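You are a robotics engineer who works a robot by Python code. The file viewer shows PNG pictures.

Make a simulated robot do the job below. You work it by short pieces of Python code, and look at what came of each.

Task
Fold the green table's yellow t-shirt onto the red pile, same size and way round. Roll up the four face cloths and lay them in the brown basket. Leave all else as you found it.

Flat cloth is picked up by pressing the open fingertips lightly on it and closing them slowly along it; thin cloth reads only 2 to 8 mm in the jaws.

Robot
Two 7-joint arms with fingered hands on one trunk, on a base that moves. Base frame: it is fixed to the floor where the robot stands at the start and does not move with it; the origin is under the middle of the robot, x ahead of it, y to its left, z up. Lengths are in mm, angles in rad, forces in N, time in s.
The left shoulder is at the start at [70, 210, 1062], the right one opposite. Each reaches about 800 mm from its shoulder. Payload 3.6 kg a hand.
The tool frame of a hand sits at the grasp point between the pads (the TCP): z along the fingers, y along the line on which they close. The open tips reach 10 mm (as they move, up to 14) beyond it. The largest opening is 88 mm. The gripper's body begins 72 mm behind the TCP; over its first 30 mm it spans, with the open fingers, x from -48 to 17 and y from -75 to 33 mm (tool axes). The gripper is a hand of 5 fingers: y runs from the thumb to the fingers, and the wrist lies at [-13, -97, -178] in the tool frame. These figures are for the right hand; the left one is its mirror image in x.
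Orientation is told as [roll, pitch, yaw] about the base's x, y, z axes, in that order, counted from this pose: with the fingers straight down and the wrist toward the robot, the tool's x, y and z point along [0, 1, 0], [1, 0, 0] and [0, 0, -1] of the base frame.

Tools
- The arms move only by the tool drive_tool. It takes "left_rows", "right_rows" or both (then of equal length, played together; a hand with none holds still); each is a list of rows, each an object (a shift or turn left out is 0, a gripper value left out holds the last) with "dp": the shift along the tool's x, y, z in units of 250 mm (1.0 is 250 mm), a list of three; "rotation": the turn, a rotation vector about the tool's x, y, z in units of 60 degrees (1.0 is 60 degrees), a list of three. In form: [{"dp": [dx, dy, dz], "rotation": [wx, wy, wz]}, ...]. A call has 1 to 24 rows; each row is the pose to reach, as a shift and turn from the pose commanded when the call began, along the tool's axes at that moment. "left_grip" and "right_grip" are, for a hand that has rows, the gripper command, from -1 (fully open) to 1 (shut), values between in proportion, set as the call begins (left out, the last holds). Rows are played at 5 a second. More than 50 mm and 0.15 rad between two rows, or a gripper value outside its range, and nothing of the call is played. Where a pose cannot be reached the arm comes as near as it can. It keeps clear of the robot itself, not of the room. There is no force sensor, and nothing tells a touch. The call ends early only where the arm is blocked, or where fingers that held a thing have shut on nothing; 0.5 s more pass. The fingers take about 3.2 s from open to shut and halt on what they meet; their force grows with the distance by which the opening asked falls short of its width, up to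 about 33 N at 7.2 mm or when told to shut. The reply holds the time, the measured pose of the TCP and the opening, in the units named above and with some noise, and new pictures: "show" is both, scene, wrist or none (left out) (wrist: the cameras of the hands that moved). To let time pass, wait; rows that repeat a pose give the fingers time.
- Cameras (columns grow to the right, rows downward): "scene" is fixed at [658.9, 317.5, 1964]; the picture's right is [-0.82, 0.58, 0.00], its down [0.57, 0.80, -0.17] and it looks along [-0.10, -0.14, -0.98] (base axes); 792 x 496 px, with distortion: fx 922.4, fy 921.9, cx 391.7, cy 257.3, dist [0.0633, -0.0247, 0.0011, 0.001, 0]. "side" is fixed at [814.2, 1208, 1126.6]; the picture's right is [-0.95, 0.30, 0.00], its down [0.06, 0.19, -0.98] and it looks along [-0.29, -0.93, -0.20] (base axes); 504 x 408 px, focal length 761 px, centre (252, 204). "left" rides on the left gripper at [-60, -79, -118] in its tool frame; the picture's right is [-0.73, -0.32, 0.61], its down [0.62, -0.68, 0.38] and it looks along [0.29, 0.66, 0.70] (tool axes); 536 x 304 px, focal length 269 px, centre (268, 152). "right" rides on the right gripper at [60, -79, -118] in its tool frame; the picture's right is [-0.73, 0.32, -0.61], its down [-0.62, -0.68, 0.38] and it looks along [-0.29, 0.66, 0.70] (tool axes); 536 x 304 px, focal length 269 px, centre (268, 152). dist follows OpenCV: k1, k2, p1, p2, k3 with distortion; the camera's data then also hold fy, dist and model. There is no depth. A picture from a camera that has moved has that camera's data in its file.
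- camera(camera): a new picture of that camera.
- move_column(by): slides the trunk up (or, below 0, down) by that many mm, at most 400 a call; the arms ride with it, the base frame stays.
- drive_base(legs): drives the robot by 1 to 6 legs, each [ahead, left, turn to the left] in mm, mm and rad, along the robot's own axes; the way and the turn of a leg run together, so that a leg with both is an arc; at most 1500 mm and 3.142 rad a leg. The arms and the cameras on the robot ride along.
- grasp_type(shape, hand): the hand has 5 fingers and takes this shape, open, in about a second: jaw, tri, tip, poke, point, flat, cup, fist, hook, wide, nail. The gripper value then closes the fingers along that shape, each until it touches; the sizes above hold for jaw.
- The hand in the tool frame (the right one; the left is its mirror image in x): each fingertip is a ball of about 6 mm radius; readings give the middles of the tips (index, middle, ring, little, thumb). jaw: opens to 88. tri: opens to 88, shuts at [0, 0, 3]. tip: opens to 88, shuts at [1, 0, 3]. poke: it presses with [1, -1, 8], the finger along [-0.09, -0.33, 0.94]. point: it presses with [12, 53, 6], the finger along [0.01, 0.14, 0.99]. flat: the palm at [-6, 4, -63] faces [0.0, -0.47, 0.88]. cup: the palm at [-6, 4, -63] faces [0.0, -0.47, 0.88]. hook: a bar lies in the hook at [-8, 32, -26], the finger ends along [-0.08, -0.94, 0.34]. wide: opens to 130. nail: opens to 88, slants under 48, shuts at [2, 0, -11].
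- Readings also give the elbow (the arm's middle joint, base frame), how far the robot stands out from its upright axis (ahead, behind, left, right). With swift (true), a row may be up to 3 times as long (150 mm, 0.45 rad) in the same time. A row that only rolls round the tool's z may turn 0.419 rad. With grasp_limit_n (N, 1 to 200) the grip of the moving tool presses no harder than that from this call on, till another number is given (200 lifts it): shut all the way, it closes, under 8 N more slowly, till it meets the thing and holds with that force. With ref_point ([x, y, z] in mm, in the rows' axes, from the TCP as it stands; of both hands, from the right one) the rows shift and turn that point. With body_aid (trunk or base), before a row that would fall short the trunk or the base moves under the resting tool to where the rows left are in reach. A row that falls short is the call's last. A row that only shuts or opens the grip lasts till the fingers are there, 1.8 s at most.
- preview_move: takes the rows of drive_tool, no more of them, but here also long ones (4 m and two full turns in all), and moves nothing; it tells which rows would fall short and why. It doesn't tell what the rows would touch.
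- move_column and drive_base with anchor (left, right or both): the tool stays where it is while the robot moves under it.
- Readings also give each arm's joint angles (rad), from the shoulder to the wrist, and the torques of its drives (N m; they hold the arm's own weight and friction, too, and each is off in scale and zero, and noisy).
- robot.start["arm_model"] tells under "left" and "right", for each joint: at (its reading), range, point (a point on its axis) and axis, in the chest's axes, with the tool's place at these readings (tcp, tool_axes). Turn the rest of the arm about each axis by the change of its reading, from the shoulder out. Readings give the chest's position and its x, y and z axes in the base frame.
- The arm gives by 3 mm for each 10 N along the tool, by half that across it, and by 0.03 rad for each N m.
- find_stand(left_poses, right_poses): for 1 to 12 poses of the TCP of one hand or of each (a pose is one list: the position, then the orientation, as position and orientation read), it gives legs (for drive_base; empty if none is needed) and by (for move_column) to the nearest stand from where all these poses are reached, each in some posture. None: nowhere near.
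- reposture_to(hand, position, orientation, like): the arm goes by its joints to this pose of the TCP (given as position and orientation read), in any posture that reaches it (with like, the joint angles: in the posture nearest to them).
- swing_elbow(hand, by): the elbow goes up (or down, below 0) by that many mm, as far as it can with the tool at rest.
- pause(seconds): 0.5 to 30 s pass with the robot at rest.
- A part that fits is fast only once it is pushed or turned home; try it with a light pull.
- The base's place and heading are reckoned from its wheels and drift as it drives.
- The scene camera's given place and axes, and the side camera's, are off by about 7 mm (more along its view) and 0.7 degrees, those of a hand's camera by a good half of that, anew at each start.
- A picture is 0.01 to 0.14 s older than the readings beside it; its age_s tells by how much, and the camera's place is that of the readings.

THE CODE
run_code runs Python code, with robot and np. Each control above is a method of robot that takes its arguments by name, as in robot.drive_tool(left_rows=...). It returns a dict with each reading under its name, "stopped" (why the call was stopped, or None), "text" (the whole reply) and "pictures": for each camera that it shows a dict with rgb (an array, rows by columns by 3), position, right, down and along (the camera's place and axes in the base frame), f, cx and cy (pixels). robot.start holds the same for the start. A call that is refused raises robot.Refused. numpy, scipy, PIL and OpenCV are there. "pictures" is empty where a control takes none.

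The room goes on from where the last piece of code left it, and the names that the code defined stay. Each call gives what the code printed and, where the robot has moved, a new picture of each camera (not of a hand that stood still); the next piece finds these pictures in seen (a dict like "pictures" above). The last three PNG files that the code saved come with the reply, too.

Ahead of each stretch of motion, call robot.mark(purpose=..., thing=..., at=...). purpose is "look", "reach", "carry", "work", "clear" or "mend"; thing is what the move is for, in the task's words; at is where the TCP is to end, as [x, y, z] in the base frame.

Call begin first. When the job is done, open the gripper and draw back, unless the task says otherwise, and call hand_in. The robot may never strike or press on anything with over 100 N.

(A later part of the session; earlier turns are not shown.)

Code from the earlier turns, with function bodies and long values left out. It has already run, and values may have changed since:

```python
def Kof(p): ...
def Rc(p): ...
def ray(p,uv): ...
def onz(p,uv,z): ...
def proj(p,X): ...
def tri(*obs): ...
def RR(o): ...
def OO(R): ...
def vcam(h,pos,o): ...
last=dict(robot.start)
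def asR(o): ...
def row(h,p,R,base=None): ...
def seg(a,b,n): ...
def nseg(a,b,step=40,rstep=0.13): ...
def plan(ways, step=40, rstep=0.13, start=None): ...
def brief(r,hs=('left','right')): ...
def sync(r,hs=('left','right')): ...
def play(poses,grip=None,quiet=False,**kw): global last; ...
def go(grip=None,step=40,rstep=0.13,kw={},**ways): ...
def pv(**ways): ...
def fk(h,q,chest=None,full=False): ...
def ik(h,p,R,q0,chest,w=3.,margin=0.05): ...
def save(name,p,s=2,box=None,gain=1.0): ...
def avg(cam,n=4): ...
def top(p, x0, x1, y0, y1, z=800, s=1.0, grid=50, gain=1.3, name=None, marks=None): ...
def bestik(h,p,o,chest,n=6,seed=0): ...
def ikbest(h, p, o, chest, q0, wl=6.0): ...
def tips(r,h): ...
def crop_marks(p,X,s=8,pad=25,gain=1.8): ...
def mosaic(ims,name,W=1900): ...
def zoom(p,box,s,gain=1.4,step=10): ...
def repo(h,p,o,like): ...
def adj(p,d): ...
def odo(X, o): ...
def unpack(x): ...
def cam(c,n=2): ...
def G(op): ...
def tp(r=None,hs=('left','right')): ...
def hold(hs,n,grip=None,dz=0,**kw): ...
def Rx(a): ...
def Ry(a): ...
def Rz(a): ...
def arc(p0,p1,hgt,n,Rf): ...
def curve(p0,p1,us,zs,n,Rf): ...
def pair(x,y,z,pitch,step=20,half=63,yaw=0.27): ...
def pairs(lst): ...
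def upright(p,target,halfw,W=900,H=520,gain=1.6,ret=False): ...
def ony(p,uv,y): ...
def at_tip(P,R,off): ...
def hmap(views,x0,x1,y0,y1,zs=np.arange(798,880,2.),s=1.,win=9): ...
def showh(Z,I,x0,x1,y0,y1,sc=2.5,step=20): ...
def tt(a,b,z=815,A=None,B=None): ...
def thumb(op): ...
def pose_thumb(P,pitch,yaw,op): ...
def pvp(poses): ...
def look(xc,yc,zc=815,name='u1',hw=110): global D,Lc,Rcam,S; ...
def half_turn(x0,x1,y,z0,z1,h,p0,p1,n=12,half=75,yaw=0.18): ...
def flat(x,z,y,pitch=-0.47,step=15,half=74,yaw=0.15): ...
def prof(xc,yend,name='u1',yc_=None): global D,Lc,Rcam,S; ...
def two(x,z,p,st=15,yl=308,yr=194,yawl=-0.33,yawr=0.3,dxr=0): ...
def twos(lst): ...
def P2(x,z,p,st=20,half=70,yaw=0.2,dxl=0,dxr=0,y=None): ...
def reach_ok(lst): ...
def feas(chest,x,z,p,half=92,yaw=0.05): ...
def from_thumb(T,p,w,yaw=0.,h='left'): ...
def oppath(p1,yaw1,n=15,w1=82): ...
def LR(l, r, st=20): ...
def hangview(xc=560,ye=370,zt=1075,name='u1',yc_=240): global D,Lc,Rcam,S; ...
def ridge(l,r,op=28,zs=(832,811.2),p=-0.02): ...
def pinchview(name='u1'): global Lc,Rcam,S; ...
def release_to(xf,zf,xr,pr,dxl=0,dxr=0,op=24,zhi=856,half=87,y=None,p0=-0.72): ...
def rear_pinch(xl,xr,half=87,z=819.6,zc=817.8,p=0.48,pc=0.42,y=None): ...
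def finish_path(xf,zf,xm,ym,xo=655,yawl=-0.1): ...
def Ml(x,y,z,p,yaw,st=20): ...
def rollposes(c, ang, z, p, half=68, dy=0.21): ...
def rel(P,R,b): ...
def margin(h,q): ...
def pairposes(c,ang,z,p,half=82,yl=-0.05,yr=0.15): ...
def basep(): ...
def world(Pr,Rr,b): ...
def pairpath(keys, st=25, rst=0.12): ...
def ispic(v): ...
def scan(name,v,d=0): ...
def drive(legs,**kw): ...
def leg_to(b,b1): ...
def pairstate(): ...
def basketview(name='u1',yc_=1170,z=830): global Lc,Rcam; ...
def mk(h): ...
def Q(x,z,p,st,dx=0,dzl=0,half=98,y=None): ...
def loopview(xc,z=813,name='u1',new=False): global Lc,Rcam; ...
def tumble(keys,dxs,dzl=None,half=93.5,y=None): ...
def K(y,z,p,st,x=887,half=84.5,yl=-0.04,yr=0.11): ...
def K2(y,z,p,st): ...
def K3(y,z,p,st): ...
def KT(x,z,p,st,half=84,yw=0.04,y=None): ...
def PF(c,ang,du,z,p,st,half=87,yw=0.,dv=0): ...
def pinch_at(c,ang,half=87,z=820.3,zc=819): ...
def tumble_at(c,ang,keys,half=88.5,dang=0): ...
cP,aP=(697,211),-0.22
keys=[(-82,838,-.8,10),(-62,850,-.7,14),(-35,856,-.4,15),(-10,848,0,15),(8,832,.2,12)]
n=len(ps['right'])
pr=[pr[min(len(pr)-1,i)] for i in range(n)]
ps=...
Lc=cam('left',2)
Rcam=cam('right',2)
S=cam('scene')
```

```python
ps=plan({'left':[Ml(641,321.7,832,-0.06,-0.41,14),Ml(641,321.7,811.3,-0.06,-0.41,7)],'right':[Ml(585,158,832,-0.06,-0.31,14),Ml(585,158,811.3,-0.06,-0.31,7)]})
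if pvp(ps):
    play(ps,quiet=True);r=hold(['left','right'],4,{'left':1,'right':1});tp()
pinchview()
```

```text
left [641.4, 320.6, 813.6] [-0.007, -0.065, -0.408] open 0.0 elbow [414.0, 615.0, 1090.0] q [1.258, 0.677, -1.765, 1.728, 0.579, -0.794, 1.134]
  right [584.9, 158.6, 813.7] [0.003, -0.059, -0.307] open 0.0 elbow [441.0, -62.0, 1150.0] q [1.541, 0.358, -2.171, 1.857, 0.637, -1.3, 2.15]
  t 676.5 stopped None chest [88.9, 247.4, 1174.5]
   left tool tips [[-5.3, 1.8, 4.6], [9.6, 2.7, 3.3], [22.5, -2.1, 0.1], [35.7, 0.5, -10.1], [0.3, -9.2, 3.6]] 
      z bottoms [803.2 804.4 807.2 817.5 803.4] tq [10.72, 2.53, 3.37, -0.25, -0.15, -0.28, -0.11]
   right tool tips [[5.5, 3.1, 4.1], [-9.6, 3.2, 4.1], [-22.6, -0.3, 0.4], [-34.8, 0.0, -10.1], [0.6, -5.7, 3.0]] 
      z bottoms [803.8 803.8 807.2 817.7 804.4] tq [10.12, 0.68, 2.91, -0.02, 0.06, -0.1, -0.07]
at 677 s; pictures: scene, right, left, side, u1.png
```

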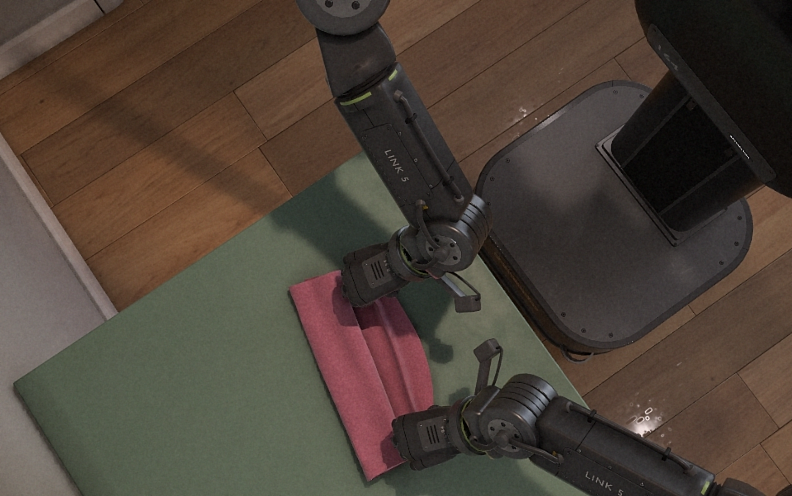

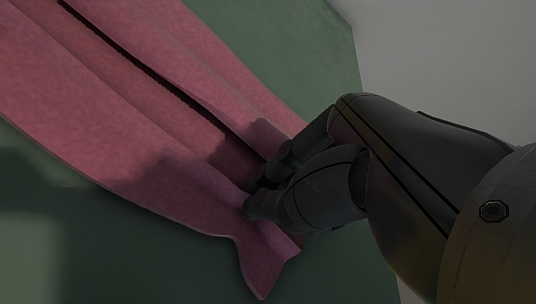

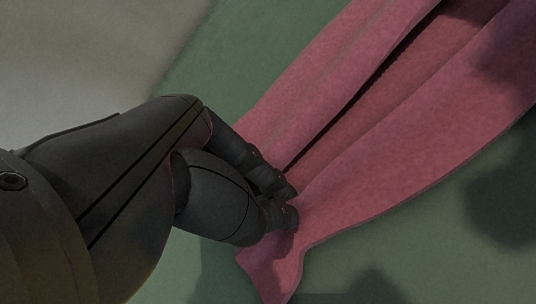

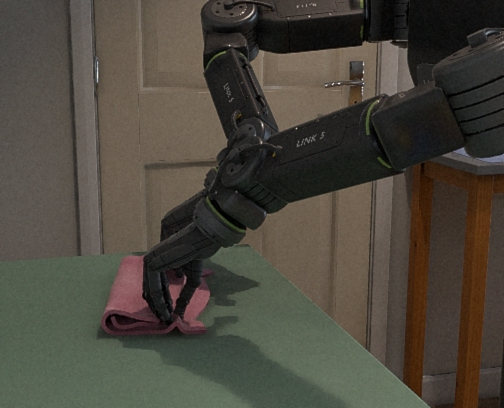

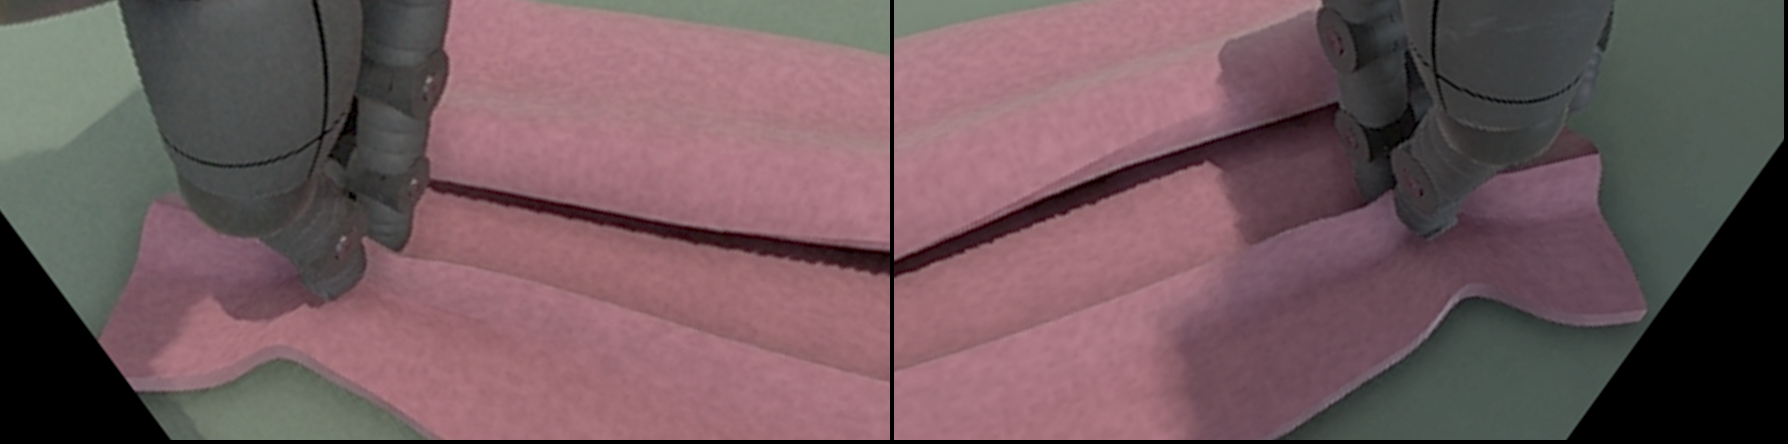

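```python
robot.mark(purpose='work',thing='pink face cloth (hang flat, lay out, start the roll)',at=[768,240,821])
yc=240
s0=pairstate()
ps=pairpath([s0,(614,240,-0.3,835,-0.1,87,-0.05,0.02,9),(612,240,-0.15,900,-0.18,88.5,0,0,18),(585,240,0,960,-0.22,89,0,0,20),(540,240,0,1046,-0.27,89,0,0,22)])
if pvp(ps): r=play(ps);tp()
hangview(545,375,1046,yc_=240)
```

```text
left [540.6, 328.4, 1046.2] [-0.002, -0.272, -0.002] open 0.0 elbow [395.0, 611.0, 1306.0] q [2.157, 0.649, -2.079, 2.447, 0.852, -1.391, 1.97]
  right [540.0, 151.5, 1046.4] [0.0, -0.271, 0.004] open 0.0 elbow [368.0, -120.0, 1328.0] q [2.229, 0.572, -2.149, 2.407, 0.85, -1.265, 1.983]
  t 680.3 stopped None chest [89.6, 247.2, 1174.4]
   left tool tips [[-6.3, 2.5, 3.2], [9.6, 2.7, 3.3], [22.5, -2.1, 0.1], [35.7, 0.5, -10.1], [0.2, -6.6, 2.0]] 
      z bottoms [1037.8 1037.7 1039.5 1050.  1036.5] tq [10.9, 0.11, 2.74, -2.44, -0.13, -1.05, -0.24]
   right tool tips [[5.5, 3.1, 4.1], [-9.6, 3.2, 4.1], [-22.6, -0.3, 0.4], [-34.8, 0.0, -10.1], [0.8, -4.3, 3.0]] 
      z bottoms [1037.3 1037.3 1039.9 1050.1 1036.4] tq [10.29, 0.2, 2.96, -2.13, -0.17, -1.11, -0.24]
at 682 s; pictures: scene, right, left, side, u1.png
```

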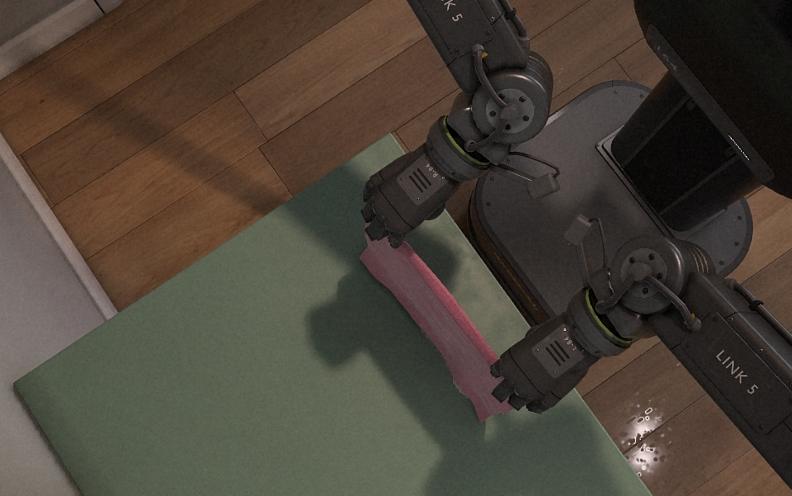

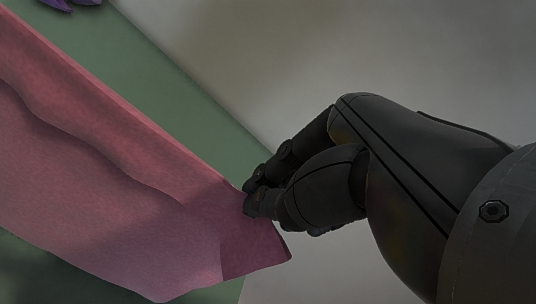

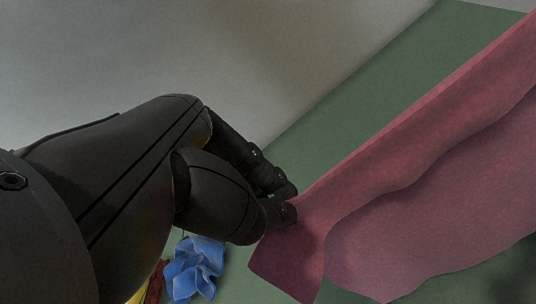

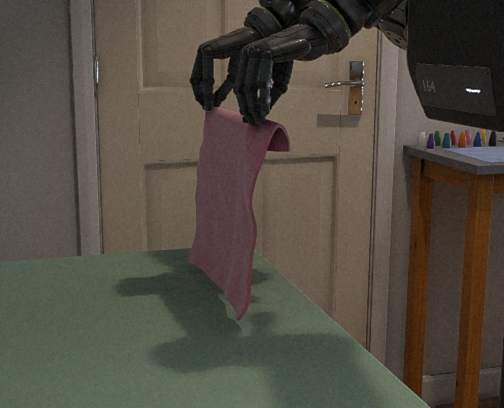

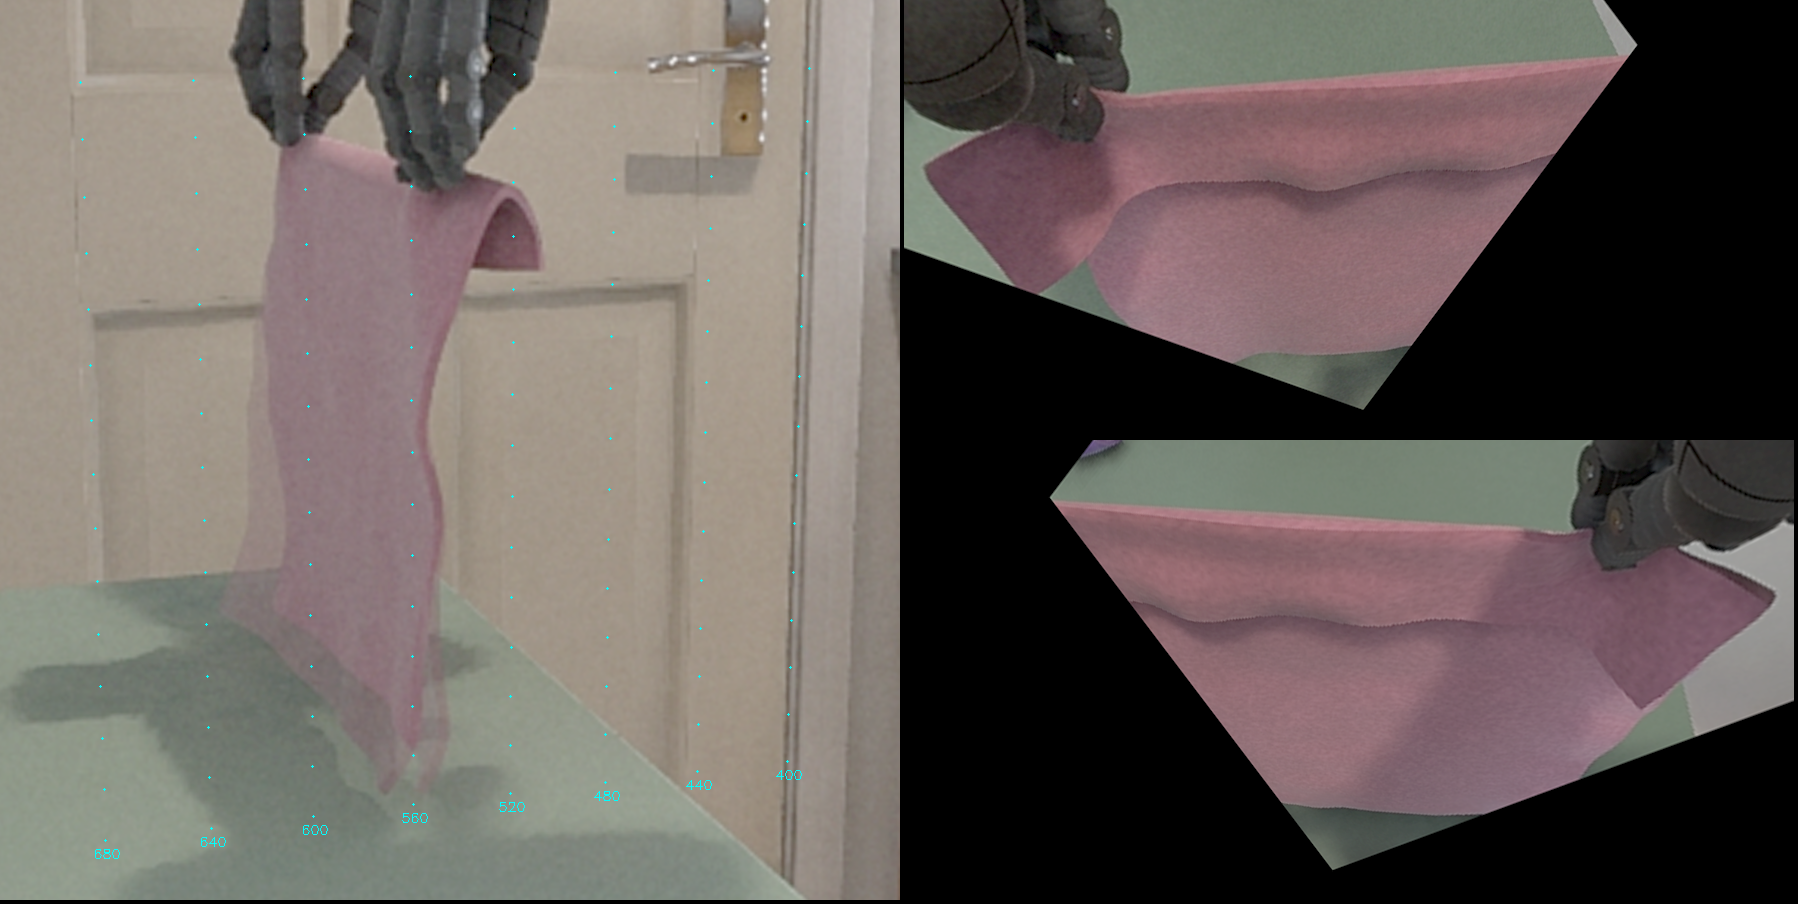

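```python
k=dict(half=87.3,yaw=0)
ps=plan(twos([P2(548,1036,-0.27,7,**k),P2(572,1022,-0.26,12,**k),P2(600,998,-0.23,18,**k),P2(712,870,-0.08,22,**k),P2(752,834,0.05,15,**k),P2(768,821,0.1,9,**k)]))
if pvp(ps): r=play(ps);tp()
prof(670,385,yc_=255)
```

```text
left [769.3, 326.9, 820.0] [0.0, 0.101, 0.0] open 0.0 elbow [469.0, 489.0, 1135.0] q [1.485, 0.232, -2.077, 0.941, 1.302, -0.737, 1.037]
  right [769.1, 153.2, 820.9] [0.0, 0.098, 0.004] open 0.0 elbow [452.0, 7.1, 1124.0] q [1.445, 0.136, -2.026, 0.819, 1.344, -0.735, 0.904]
  t 690.3 stopped None chest [91.8, 247.3, 1175.2]
   left tool tips [[-6.3, 2.5, 3.2], [9.6, 2.7, 3.3], [22.5, -2.1, 0.1], [35.7, 0.5, -10.1], [0.7, -6.8, 2.1]] 
      z bottoms [810.6 810.4 814.1 824.  812.6] tq [16.19, 1.31, 2.62, -2.51, -0.47, -0.07, -0.1]
   right tool tips [[6.0, 4.1, 3.7], [-9.6, 3.2, 4.1], [-22.6, -0.3, 0.4], [-34.8, 0.0, -10.1], [1.7, -3.9, 3.2]] 
      z bottoms [810.8 810.5 814.5 825.  812.1] tq [14.97, 0.95, 2.98, -1.95, -0.53, 0.05, -0.04]
at 690 s; pictures: scene, right, left, side, u1.png
```

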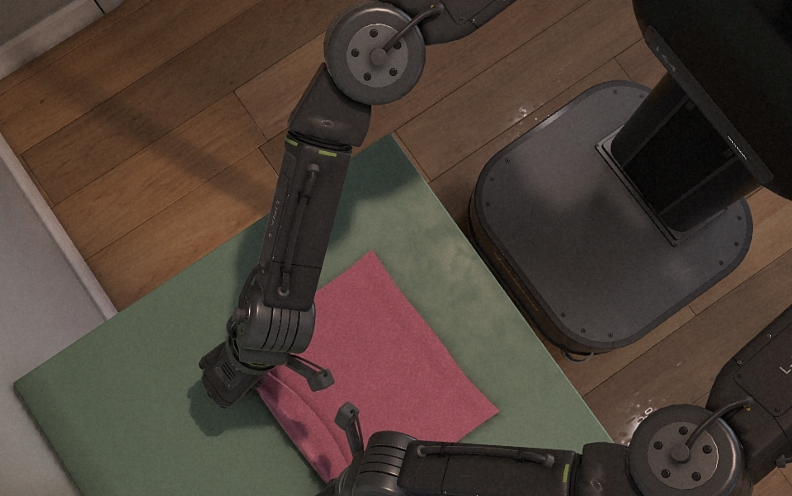

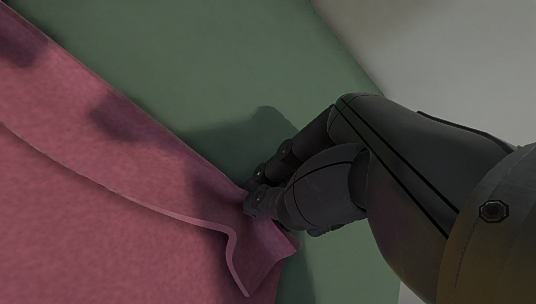

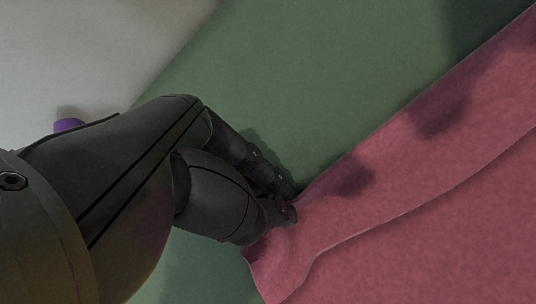

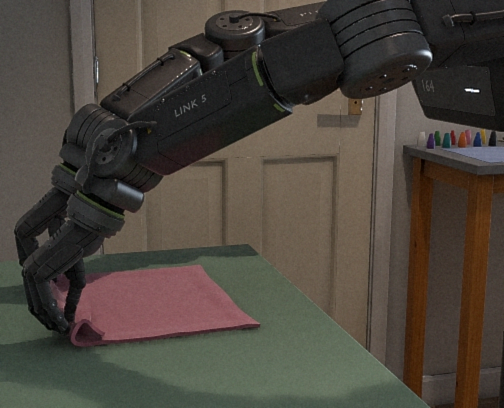

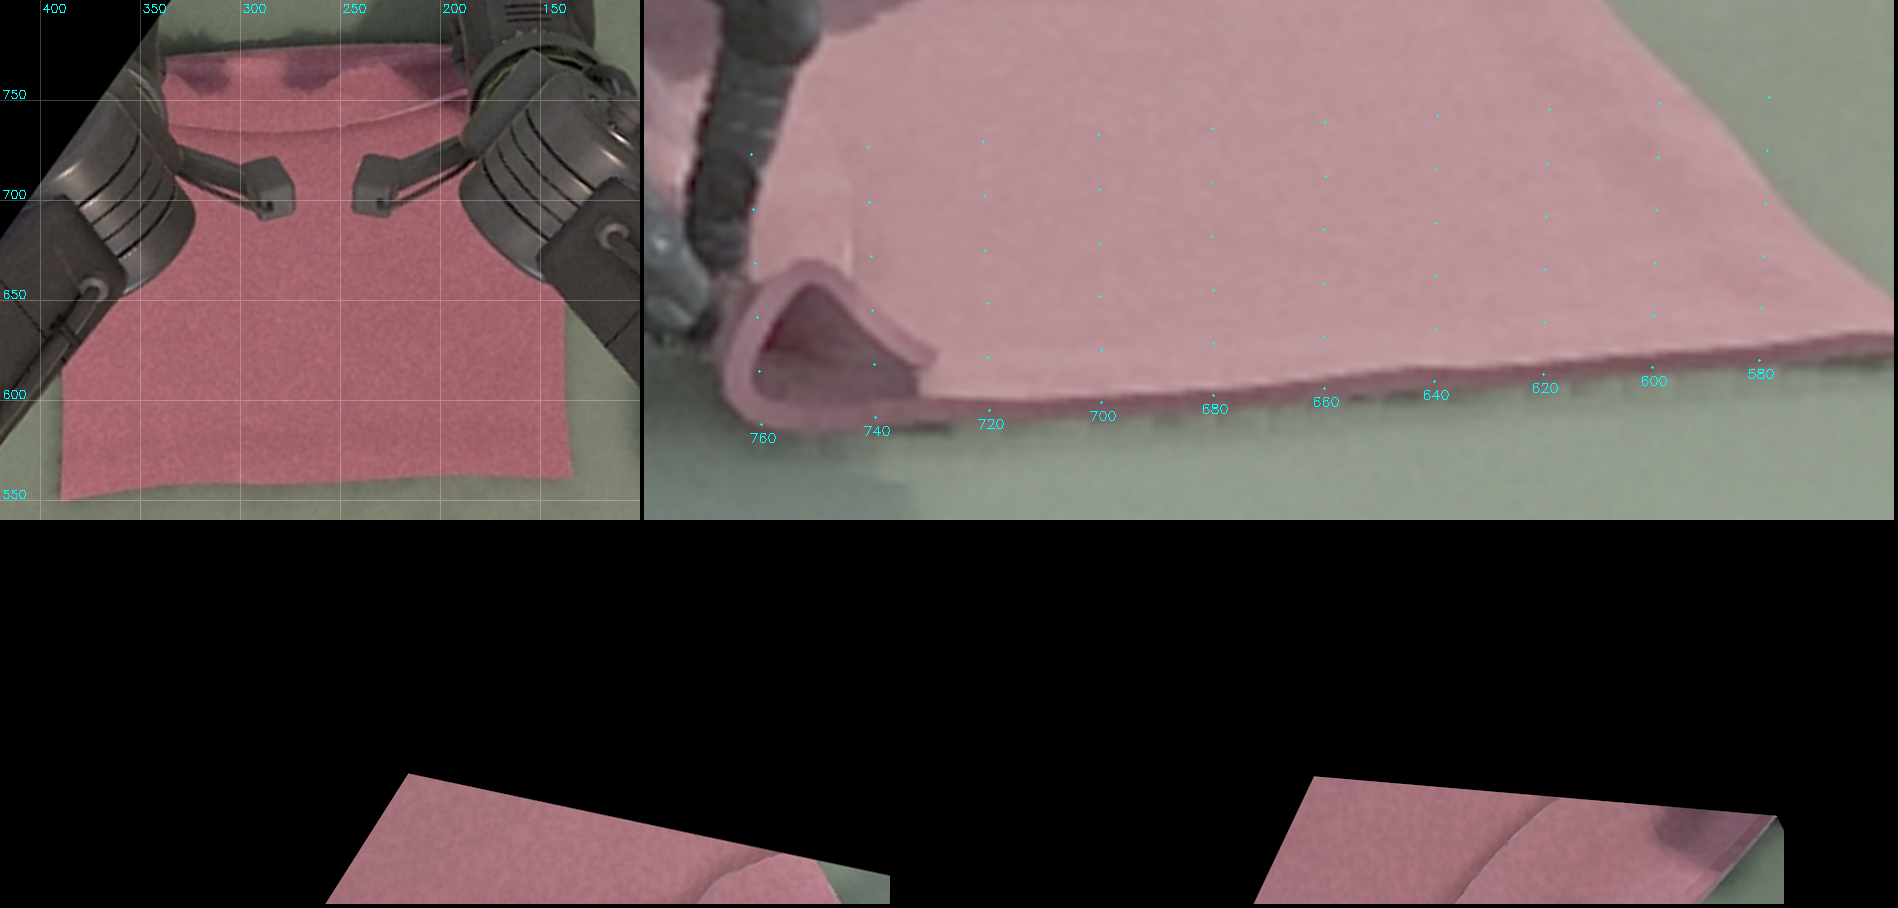

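```python
robot.mark(purpose='work',thing='pink face cloth (roll up)',at=[690,240,822])
hf=87.5
ps=plan(twos([Q(765,837,-.17,12,half=hf),Q(754,847,-.47,12,half=hf),Q(735,848,-.72,12,half=hf),Q(715,842,-.79,12,half=hf),Q(700,833,-.78,10,half=hf),Q(690,822,-.72,8,half=hf)]),rstep=0.14)
if pvp(ps): r=play(ps);tp()
prof(700,385,yc_=255)
```

```text
left [690.9, 327.1, 821.8] [0.004, -0.719, -0.002] open 0.0 elbow [422.0, 573.0, 1053.0] q [1.161, 0.515, -1.967, 1.635, -0.386, -1.288, 2.073]
  right [690.3, 153.2, 821.9] [0.004, -0.723, 0.0] open 0.0 elbow [410.0, -83.0, 1060.0] q [1.206, 0.44, -2.028, 1.587, -0.377, -1.243, 2.117]
  t 693.4 stopped None chest [90.5, 247.2, 1175.4]
   left tool tips [[-5.9, 4.0, 3.9], [9.6, 2.7, 3.3], [22.5, -2.1, 0.1], [35.7, 0.5, -10.1], [0.2, -5.9, 1.8]] 
      z bottoms [815.5 815.1 814.4 823.8 810.6] tq [11.95, 2.59, 3.32, 0.58, 0.01, -0.38, -0.12]
   right tool tips [[6.0, 4.1, 3.7], [-9.6, 3.2, 4.1], [-22.6, -0.3, 0.4], [-34.8, 0.0, -10.1], [0.5, -4.4, 2.0]] 
      z bottoms [815.9 814.9 815.3 823.4 811.5] tq [12.13, 1.81, 4.02, 0.4, -0.22, -0.63, -0.11]
at 693 s; pictures: scene, right, left, side, u1.png
```

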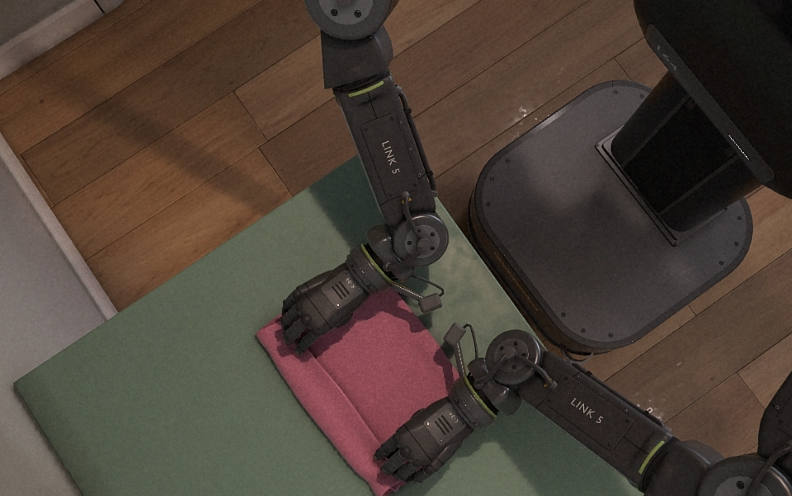

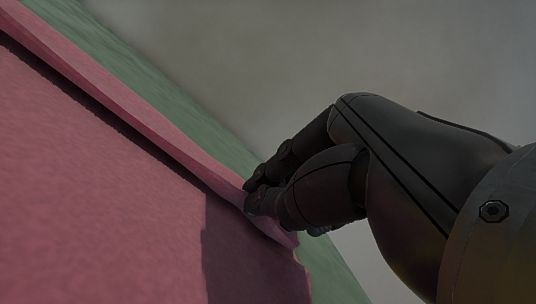

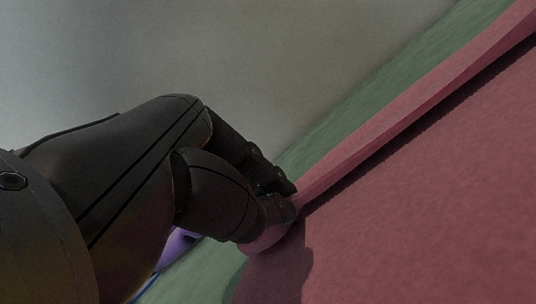

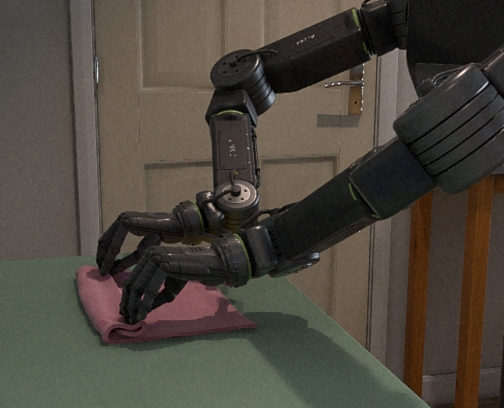

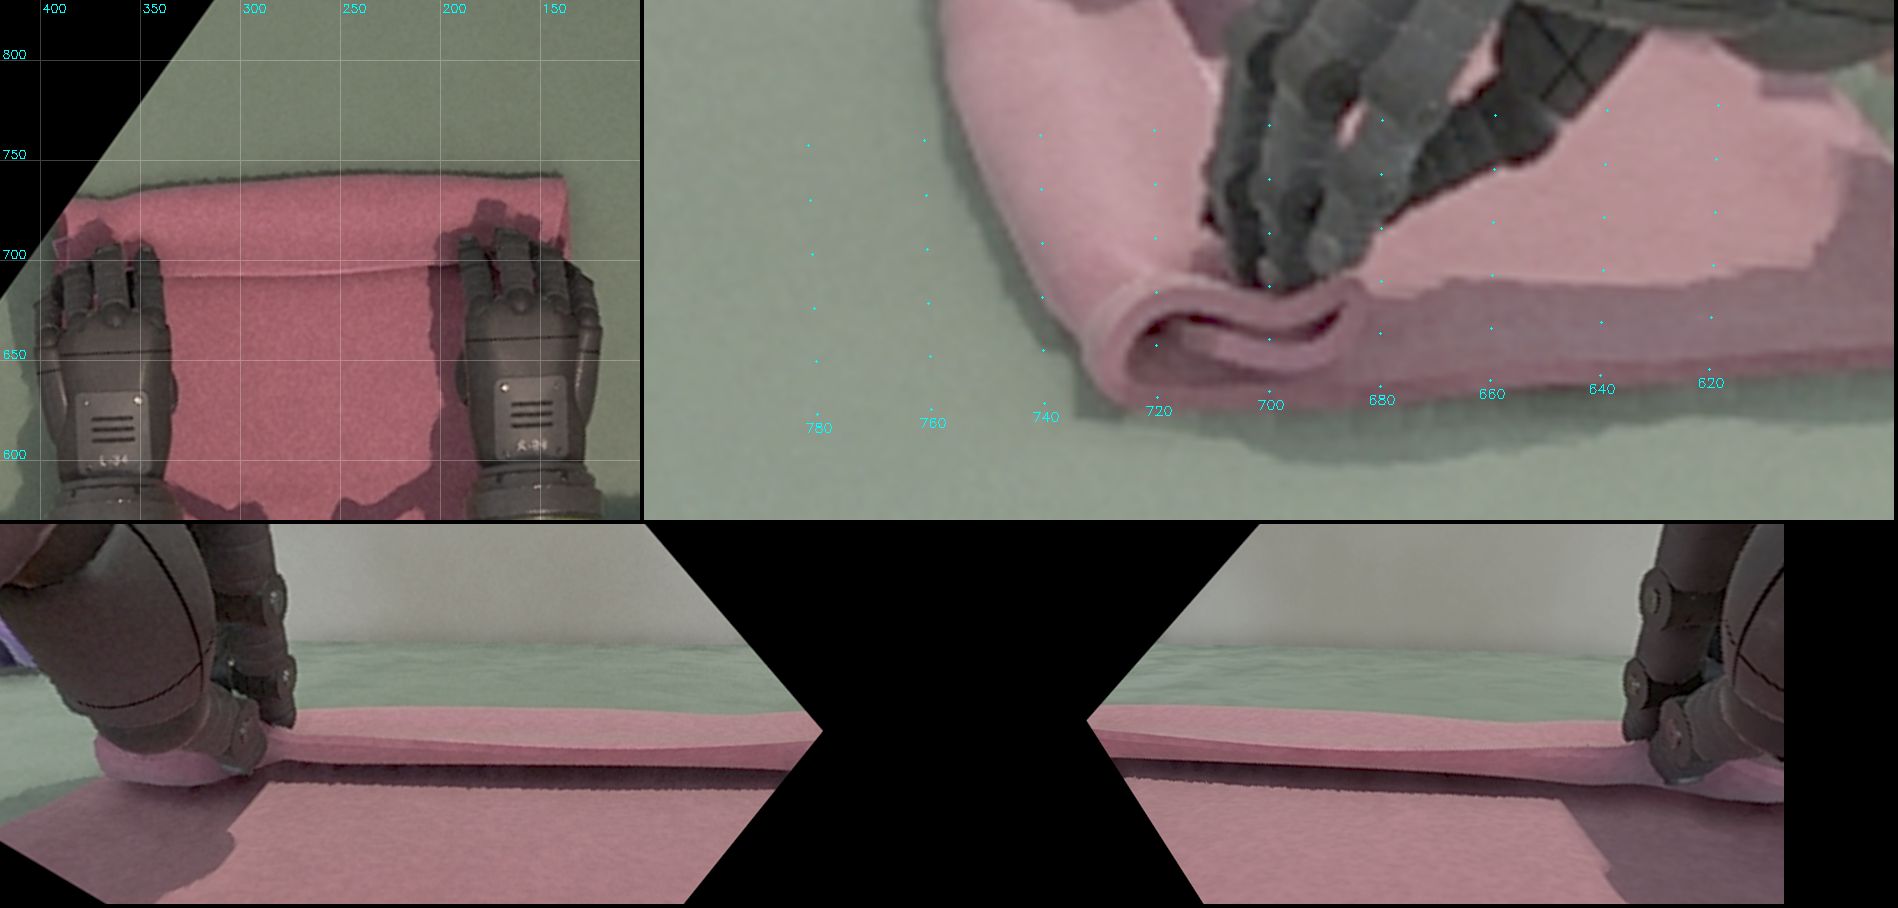

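```python
ps=release_to(690,822,725,0.48,zhi=856,half=87)
if pvp(ps): r=play(ps,{'left':G(26),'right':G(26)})
prof(700,385,yc_=255);loopview(712,813,'u2')
```

```text
left [728.8, 327.5, 849.8] [-0.002, 0.478, 0.0] open 26.9 elbow [468.0, 474.0, 1119.0] q [1.408, 0.192, -1.698, 0.733, 1.482, -1.204, 0.616]
  right [727.8, 152.7, 851.1] [-0.002, 0.48, -0.002] open 27.7 elbow [452.0, 40.0, 1120.0] q [1.417, 0.038, -1.759, 0.532, 1.578, -1.19, 0.487]
  t 697.8 stopped None chest [91.8, 247.1, 1172.6]
at 698 s; pictures: scene, right, left, side, u1.png, u2.png
```

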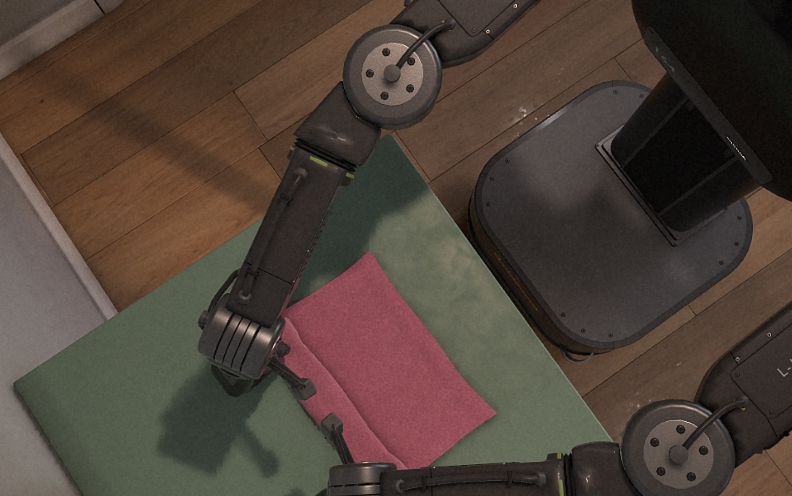

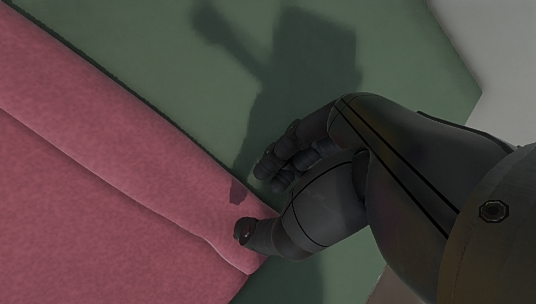

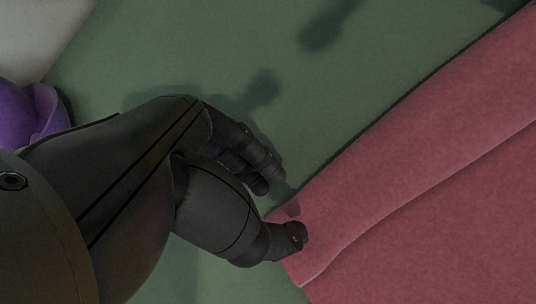

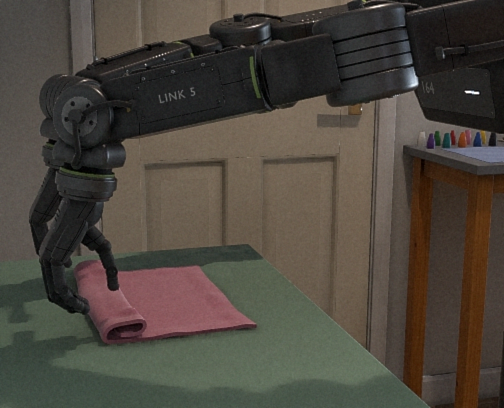

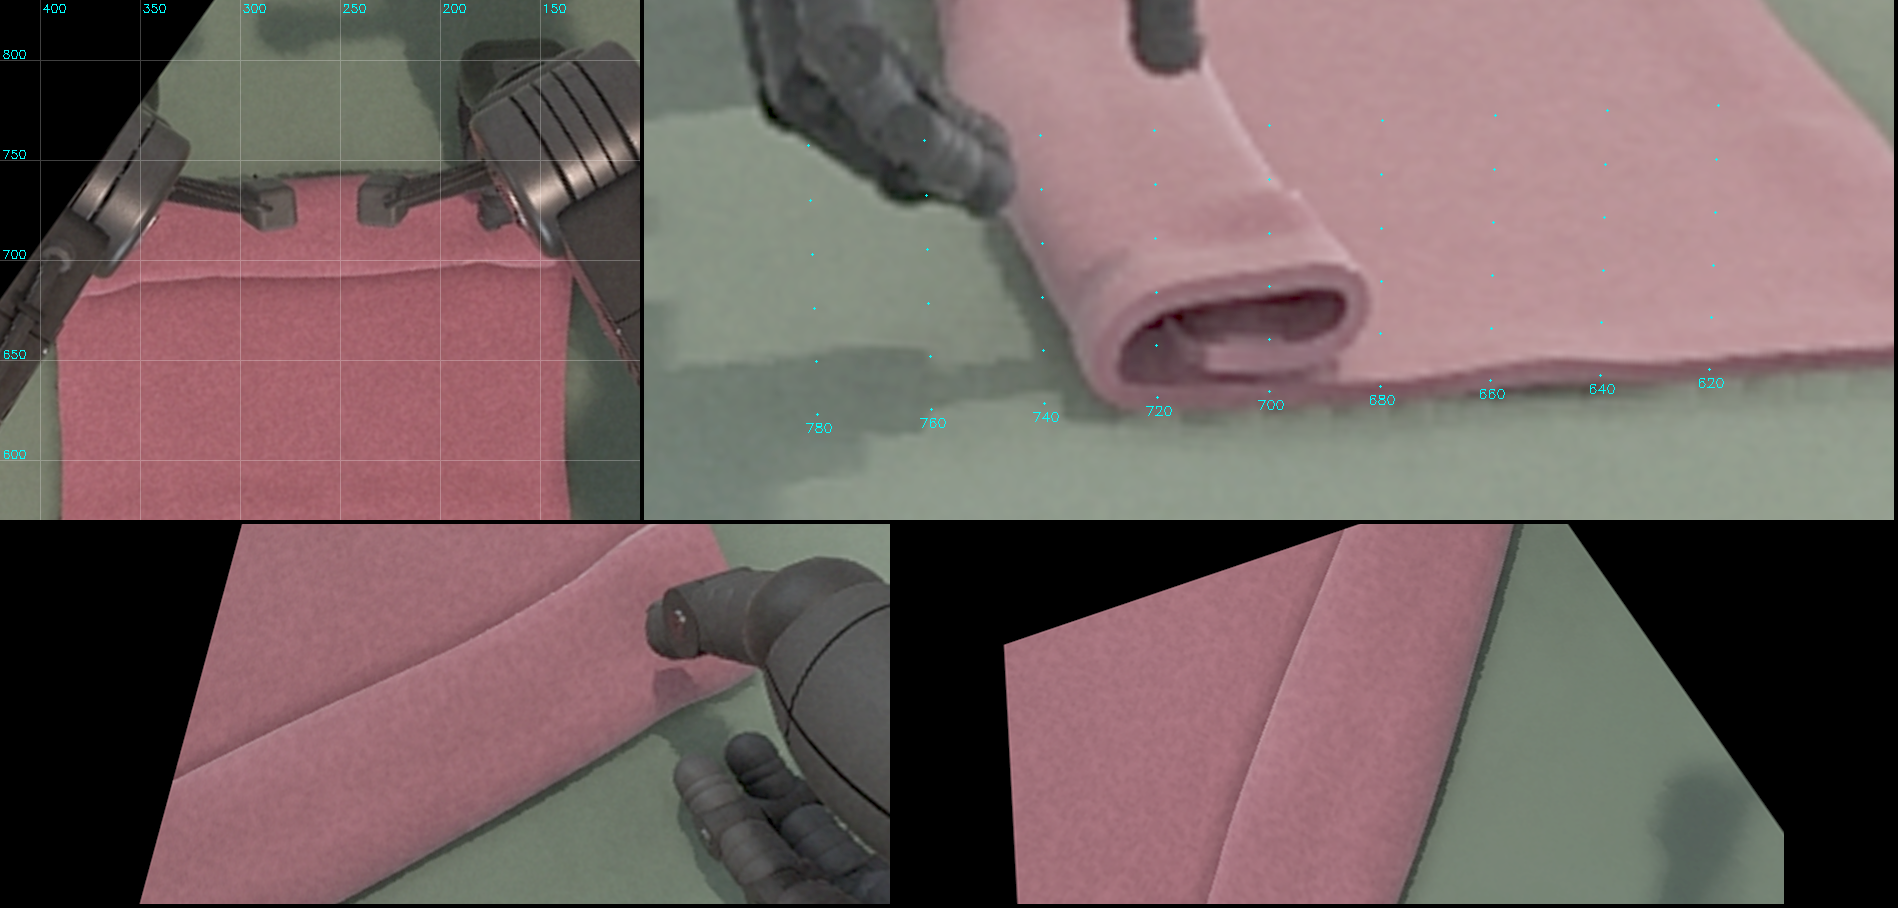

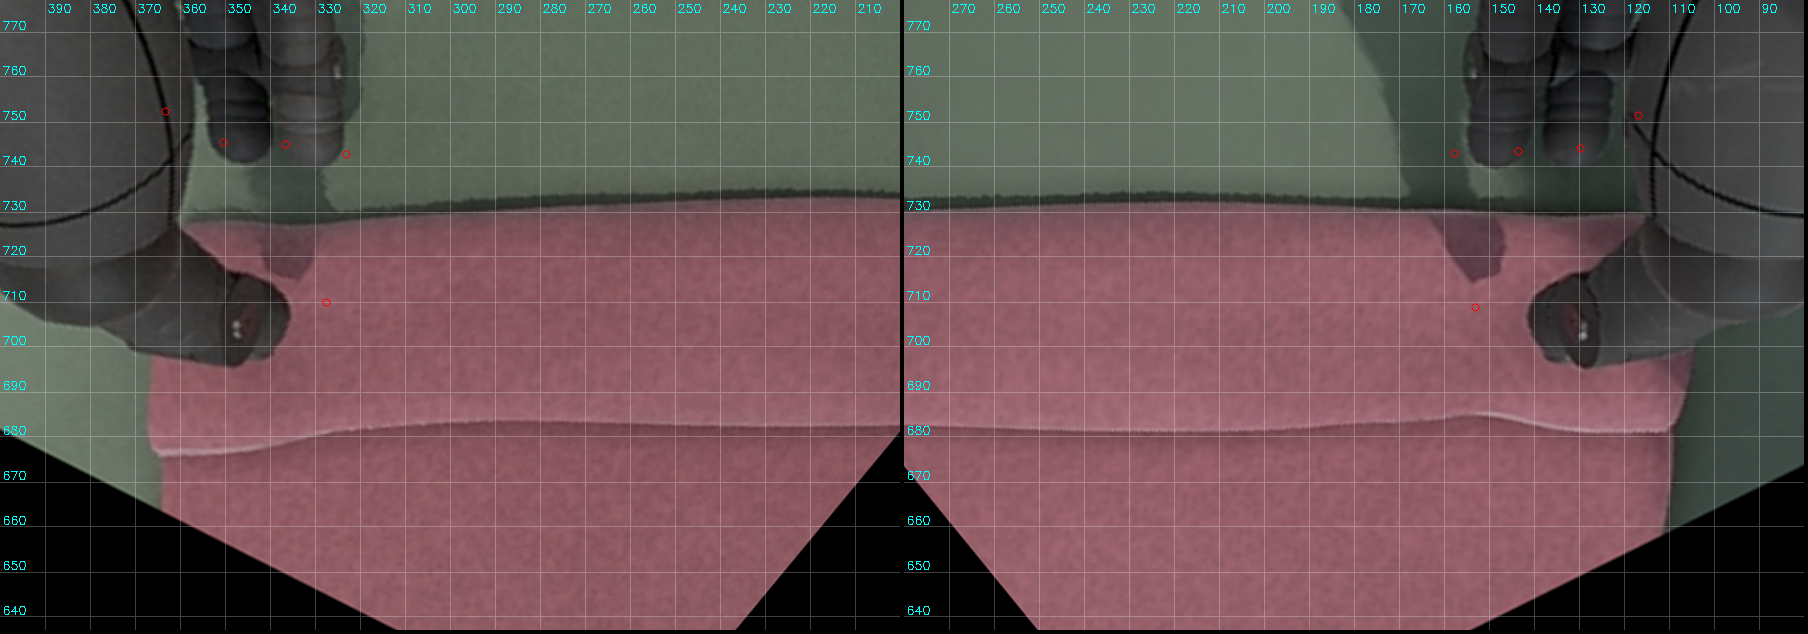

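```python
yc=238
r=rear_pinch(718.5,721,half=86.5)
th=[last[h+'_fingertips'][4] for h in ('left','right')]
if all(t[1]<-5 and t[2]>1 for t in th):
    ps=tumble([(720,825,.13,12),(715,840,-.28,12),(699,851,-.7,12),(680,853,-.82,11),(667,842,-.85,10),(656,833,-.85,9),(649,826,-.83,7)],[1,1,1,1,1,1,1],half=87.5)
    if pvp(ps): r=play(ps);tp()
prof(670,385,yc_=255)
```

```text
left [718.7, 324.8, 818.1] [-0.002, 0.424, 0.0] open 0.0 elbow [464.0, 488.1, 1109.0] q [1.374, 0.239, -1.761, 0.857, 1.422, -1.094, 0.733]
  right [721.0, 151.9, 817.5] [0.0, 0.424, 0.0] open 0.0 elbow [449.0, 19.0, 1107.0] q [1.37, 0.105, -1.787, 0.679, 1.496, -1.079, 0.6]
  t 701.8 stopped None chest [91.3, 247.1, 1174.5]
   left tool tips [[-5.5, 1.8, 3.8], [10.0, 0.9, 4.2], [23.3, -1.6, 1.0], [35.7, 0.7, -10.0], [0.2, -8.0, 2.7]] 
      z bottoms [807.9 807.9 811.8 820.9 812.9] tq [15.89, 0.97, 3.37, -0.97, -0.2, 0.03, -0.11]
   right tool tips [[6.8, 3.3, 4.3], [-9.8, 1.1, 4.1], [-23.3, -1.3, 1.5], [-35.6, 0.1, -9.6], [0.9, -6.8, 3.2]] 
      z bottoms [806.2 807.3 810.7 820.2 811.4] tq [14.95, -0.88, 3.32, -0.44, -0.04, 0.16, -0.03]
  left [648.2, 325.8, 825.4] [-0.002, -0.833, -0.002] open 0.0 elbow [387.0, 591.0, 1010.0] q [0.948, 0.581, -1.806, 1.747, -0.653, -1.391, 1.984]
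  right [648.8, 150.3, 826.2] [-0.002, -0.831, 0.004] open 0.0 elbow [374.0, -107.0, 1018.0] q [1.007, 0.534, -1.864, 1.712, -0.634, -1.342, 2.011]
  t 706.3 stopped None chest [90.0, 247.2, 1173.7]
   left tool tips [[-5.8, 2.3, 5.2], [9.5, 2.9, 3.8], [23.3, -1.6, 1.0], [35.7, 0.7, -10.0], [-0.8, -6.0, 3.0]] 
      z bottoms [817.6 819.  817.5 826.6 812.9] tq [10.55, 1.55, 4.11, 1.13, -0.45, -0.31, -0.03]
   right tool tips [[6.8, 3.3, 4.3], [-9.5, 0.9, 4.4], [-23.3, -1.3, 1.5], [-35.6, 0.1, -9.6], [1.5, -5.7, 2.0]] 
      z bottoms [819.7 817.9 818.3 826.8 814.6] tq [9.67, 1.26, 4.01, 1.75, -0.4, -0.41, -0.02]
at 706 s; pictures: scene, right, left, side, u1.png
```

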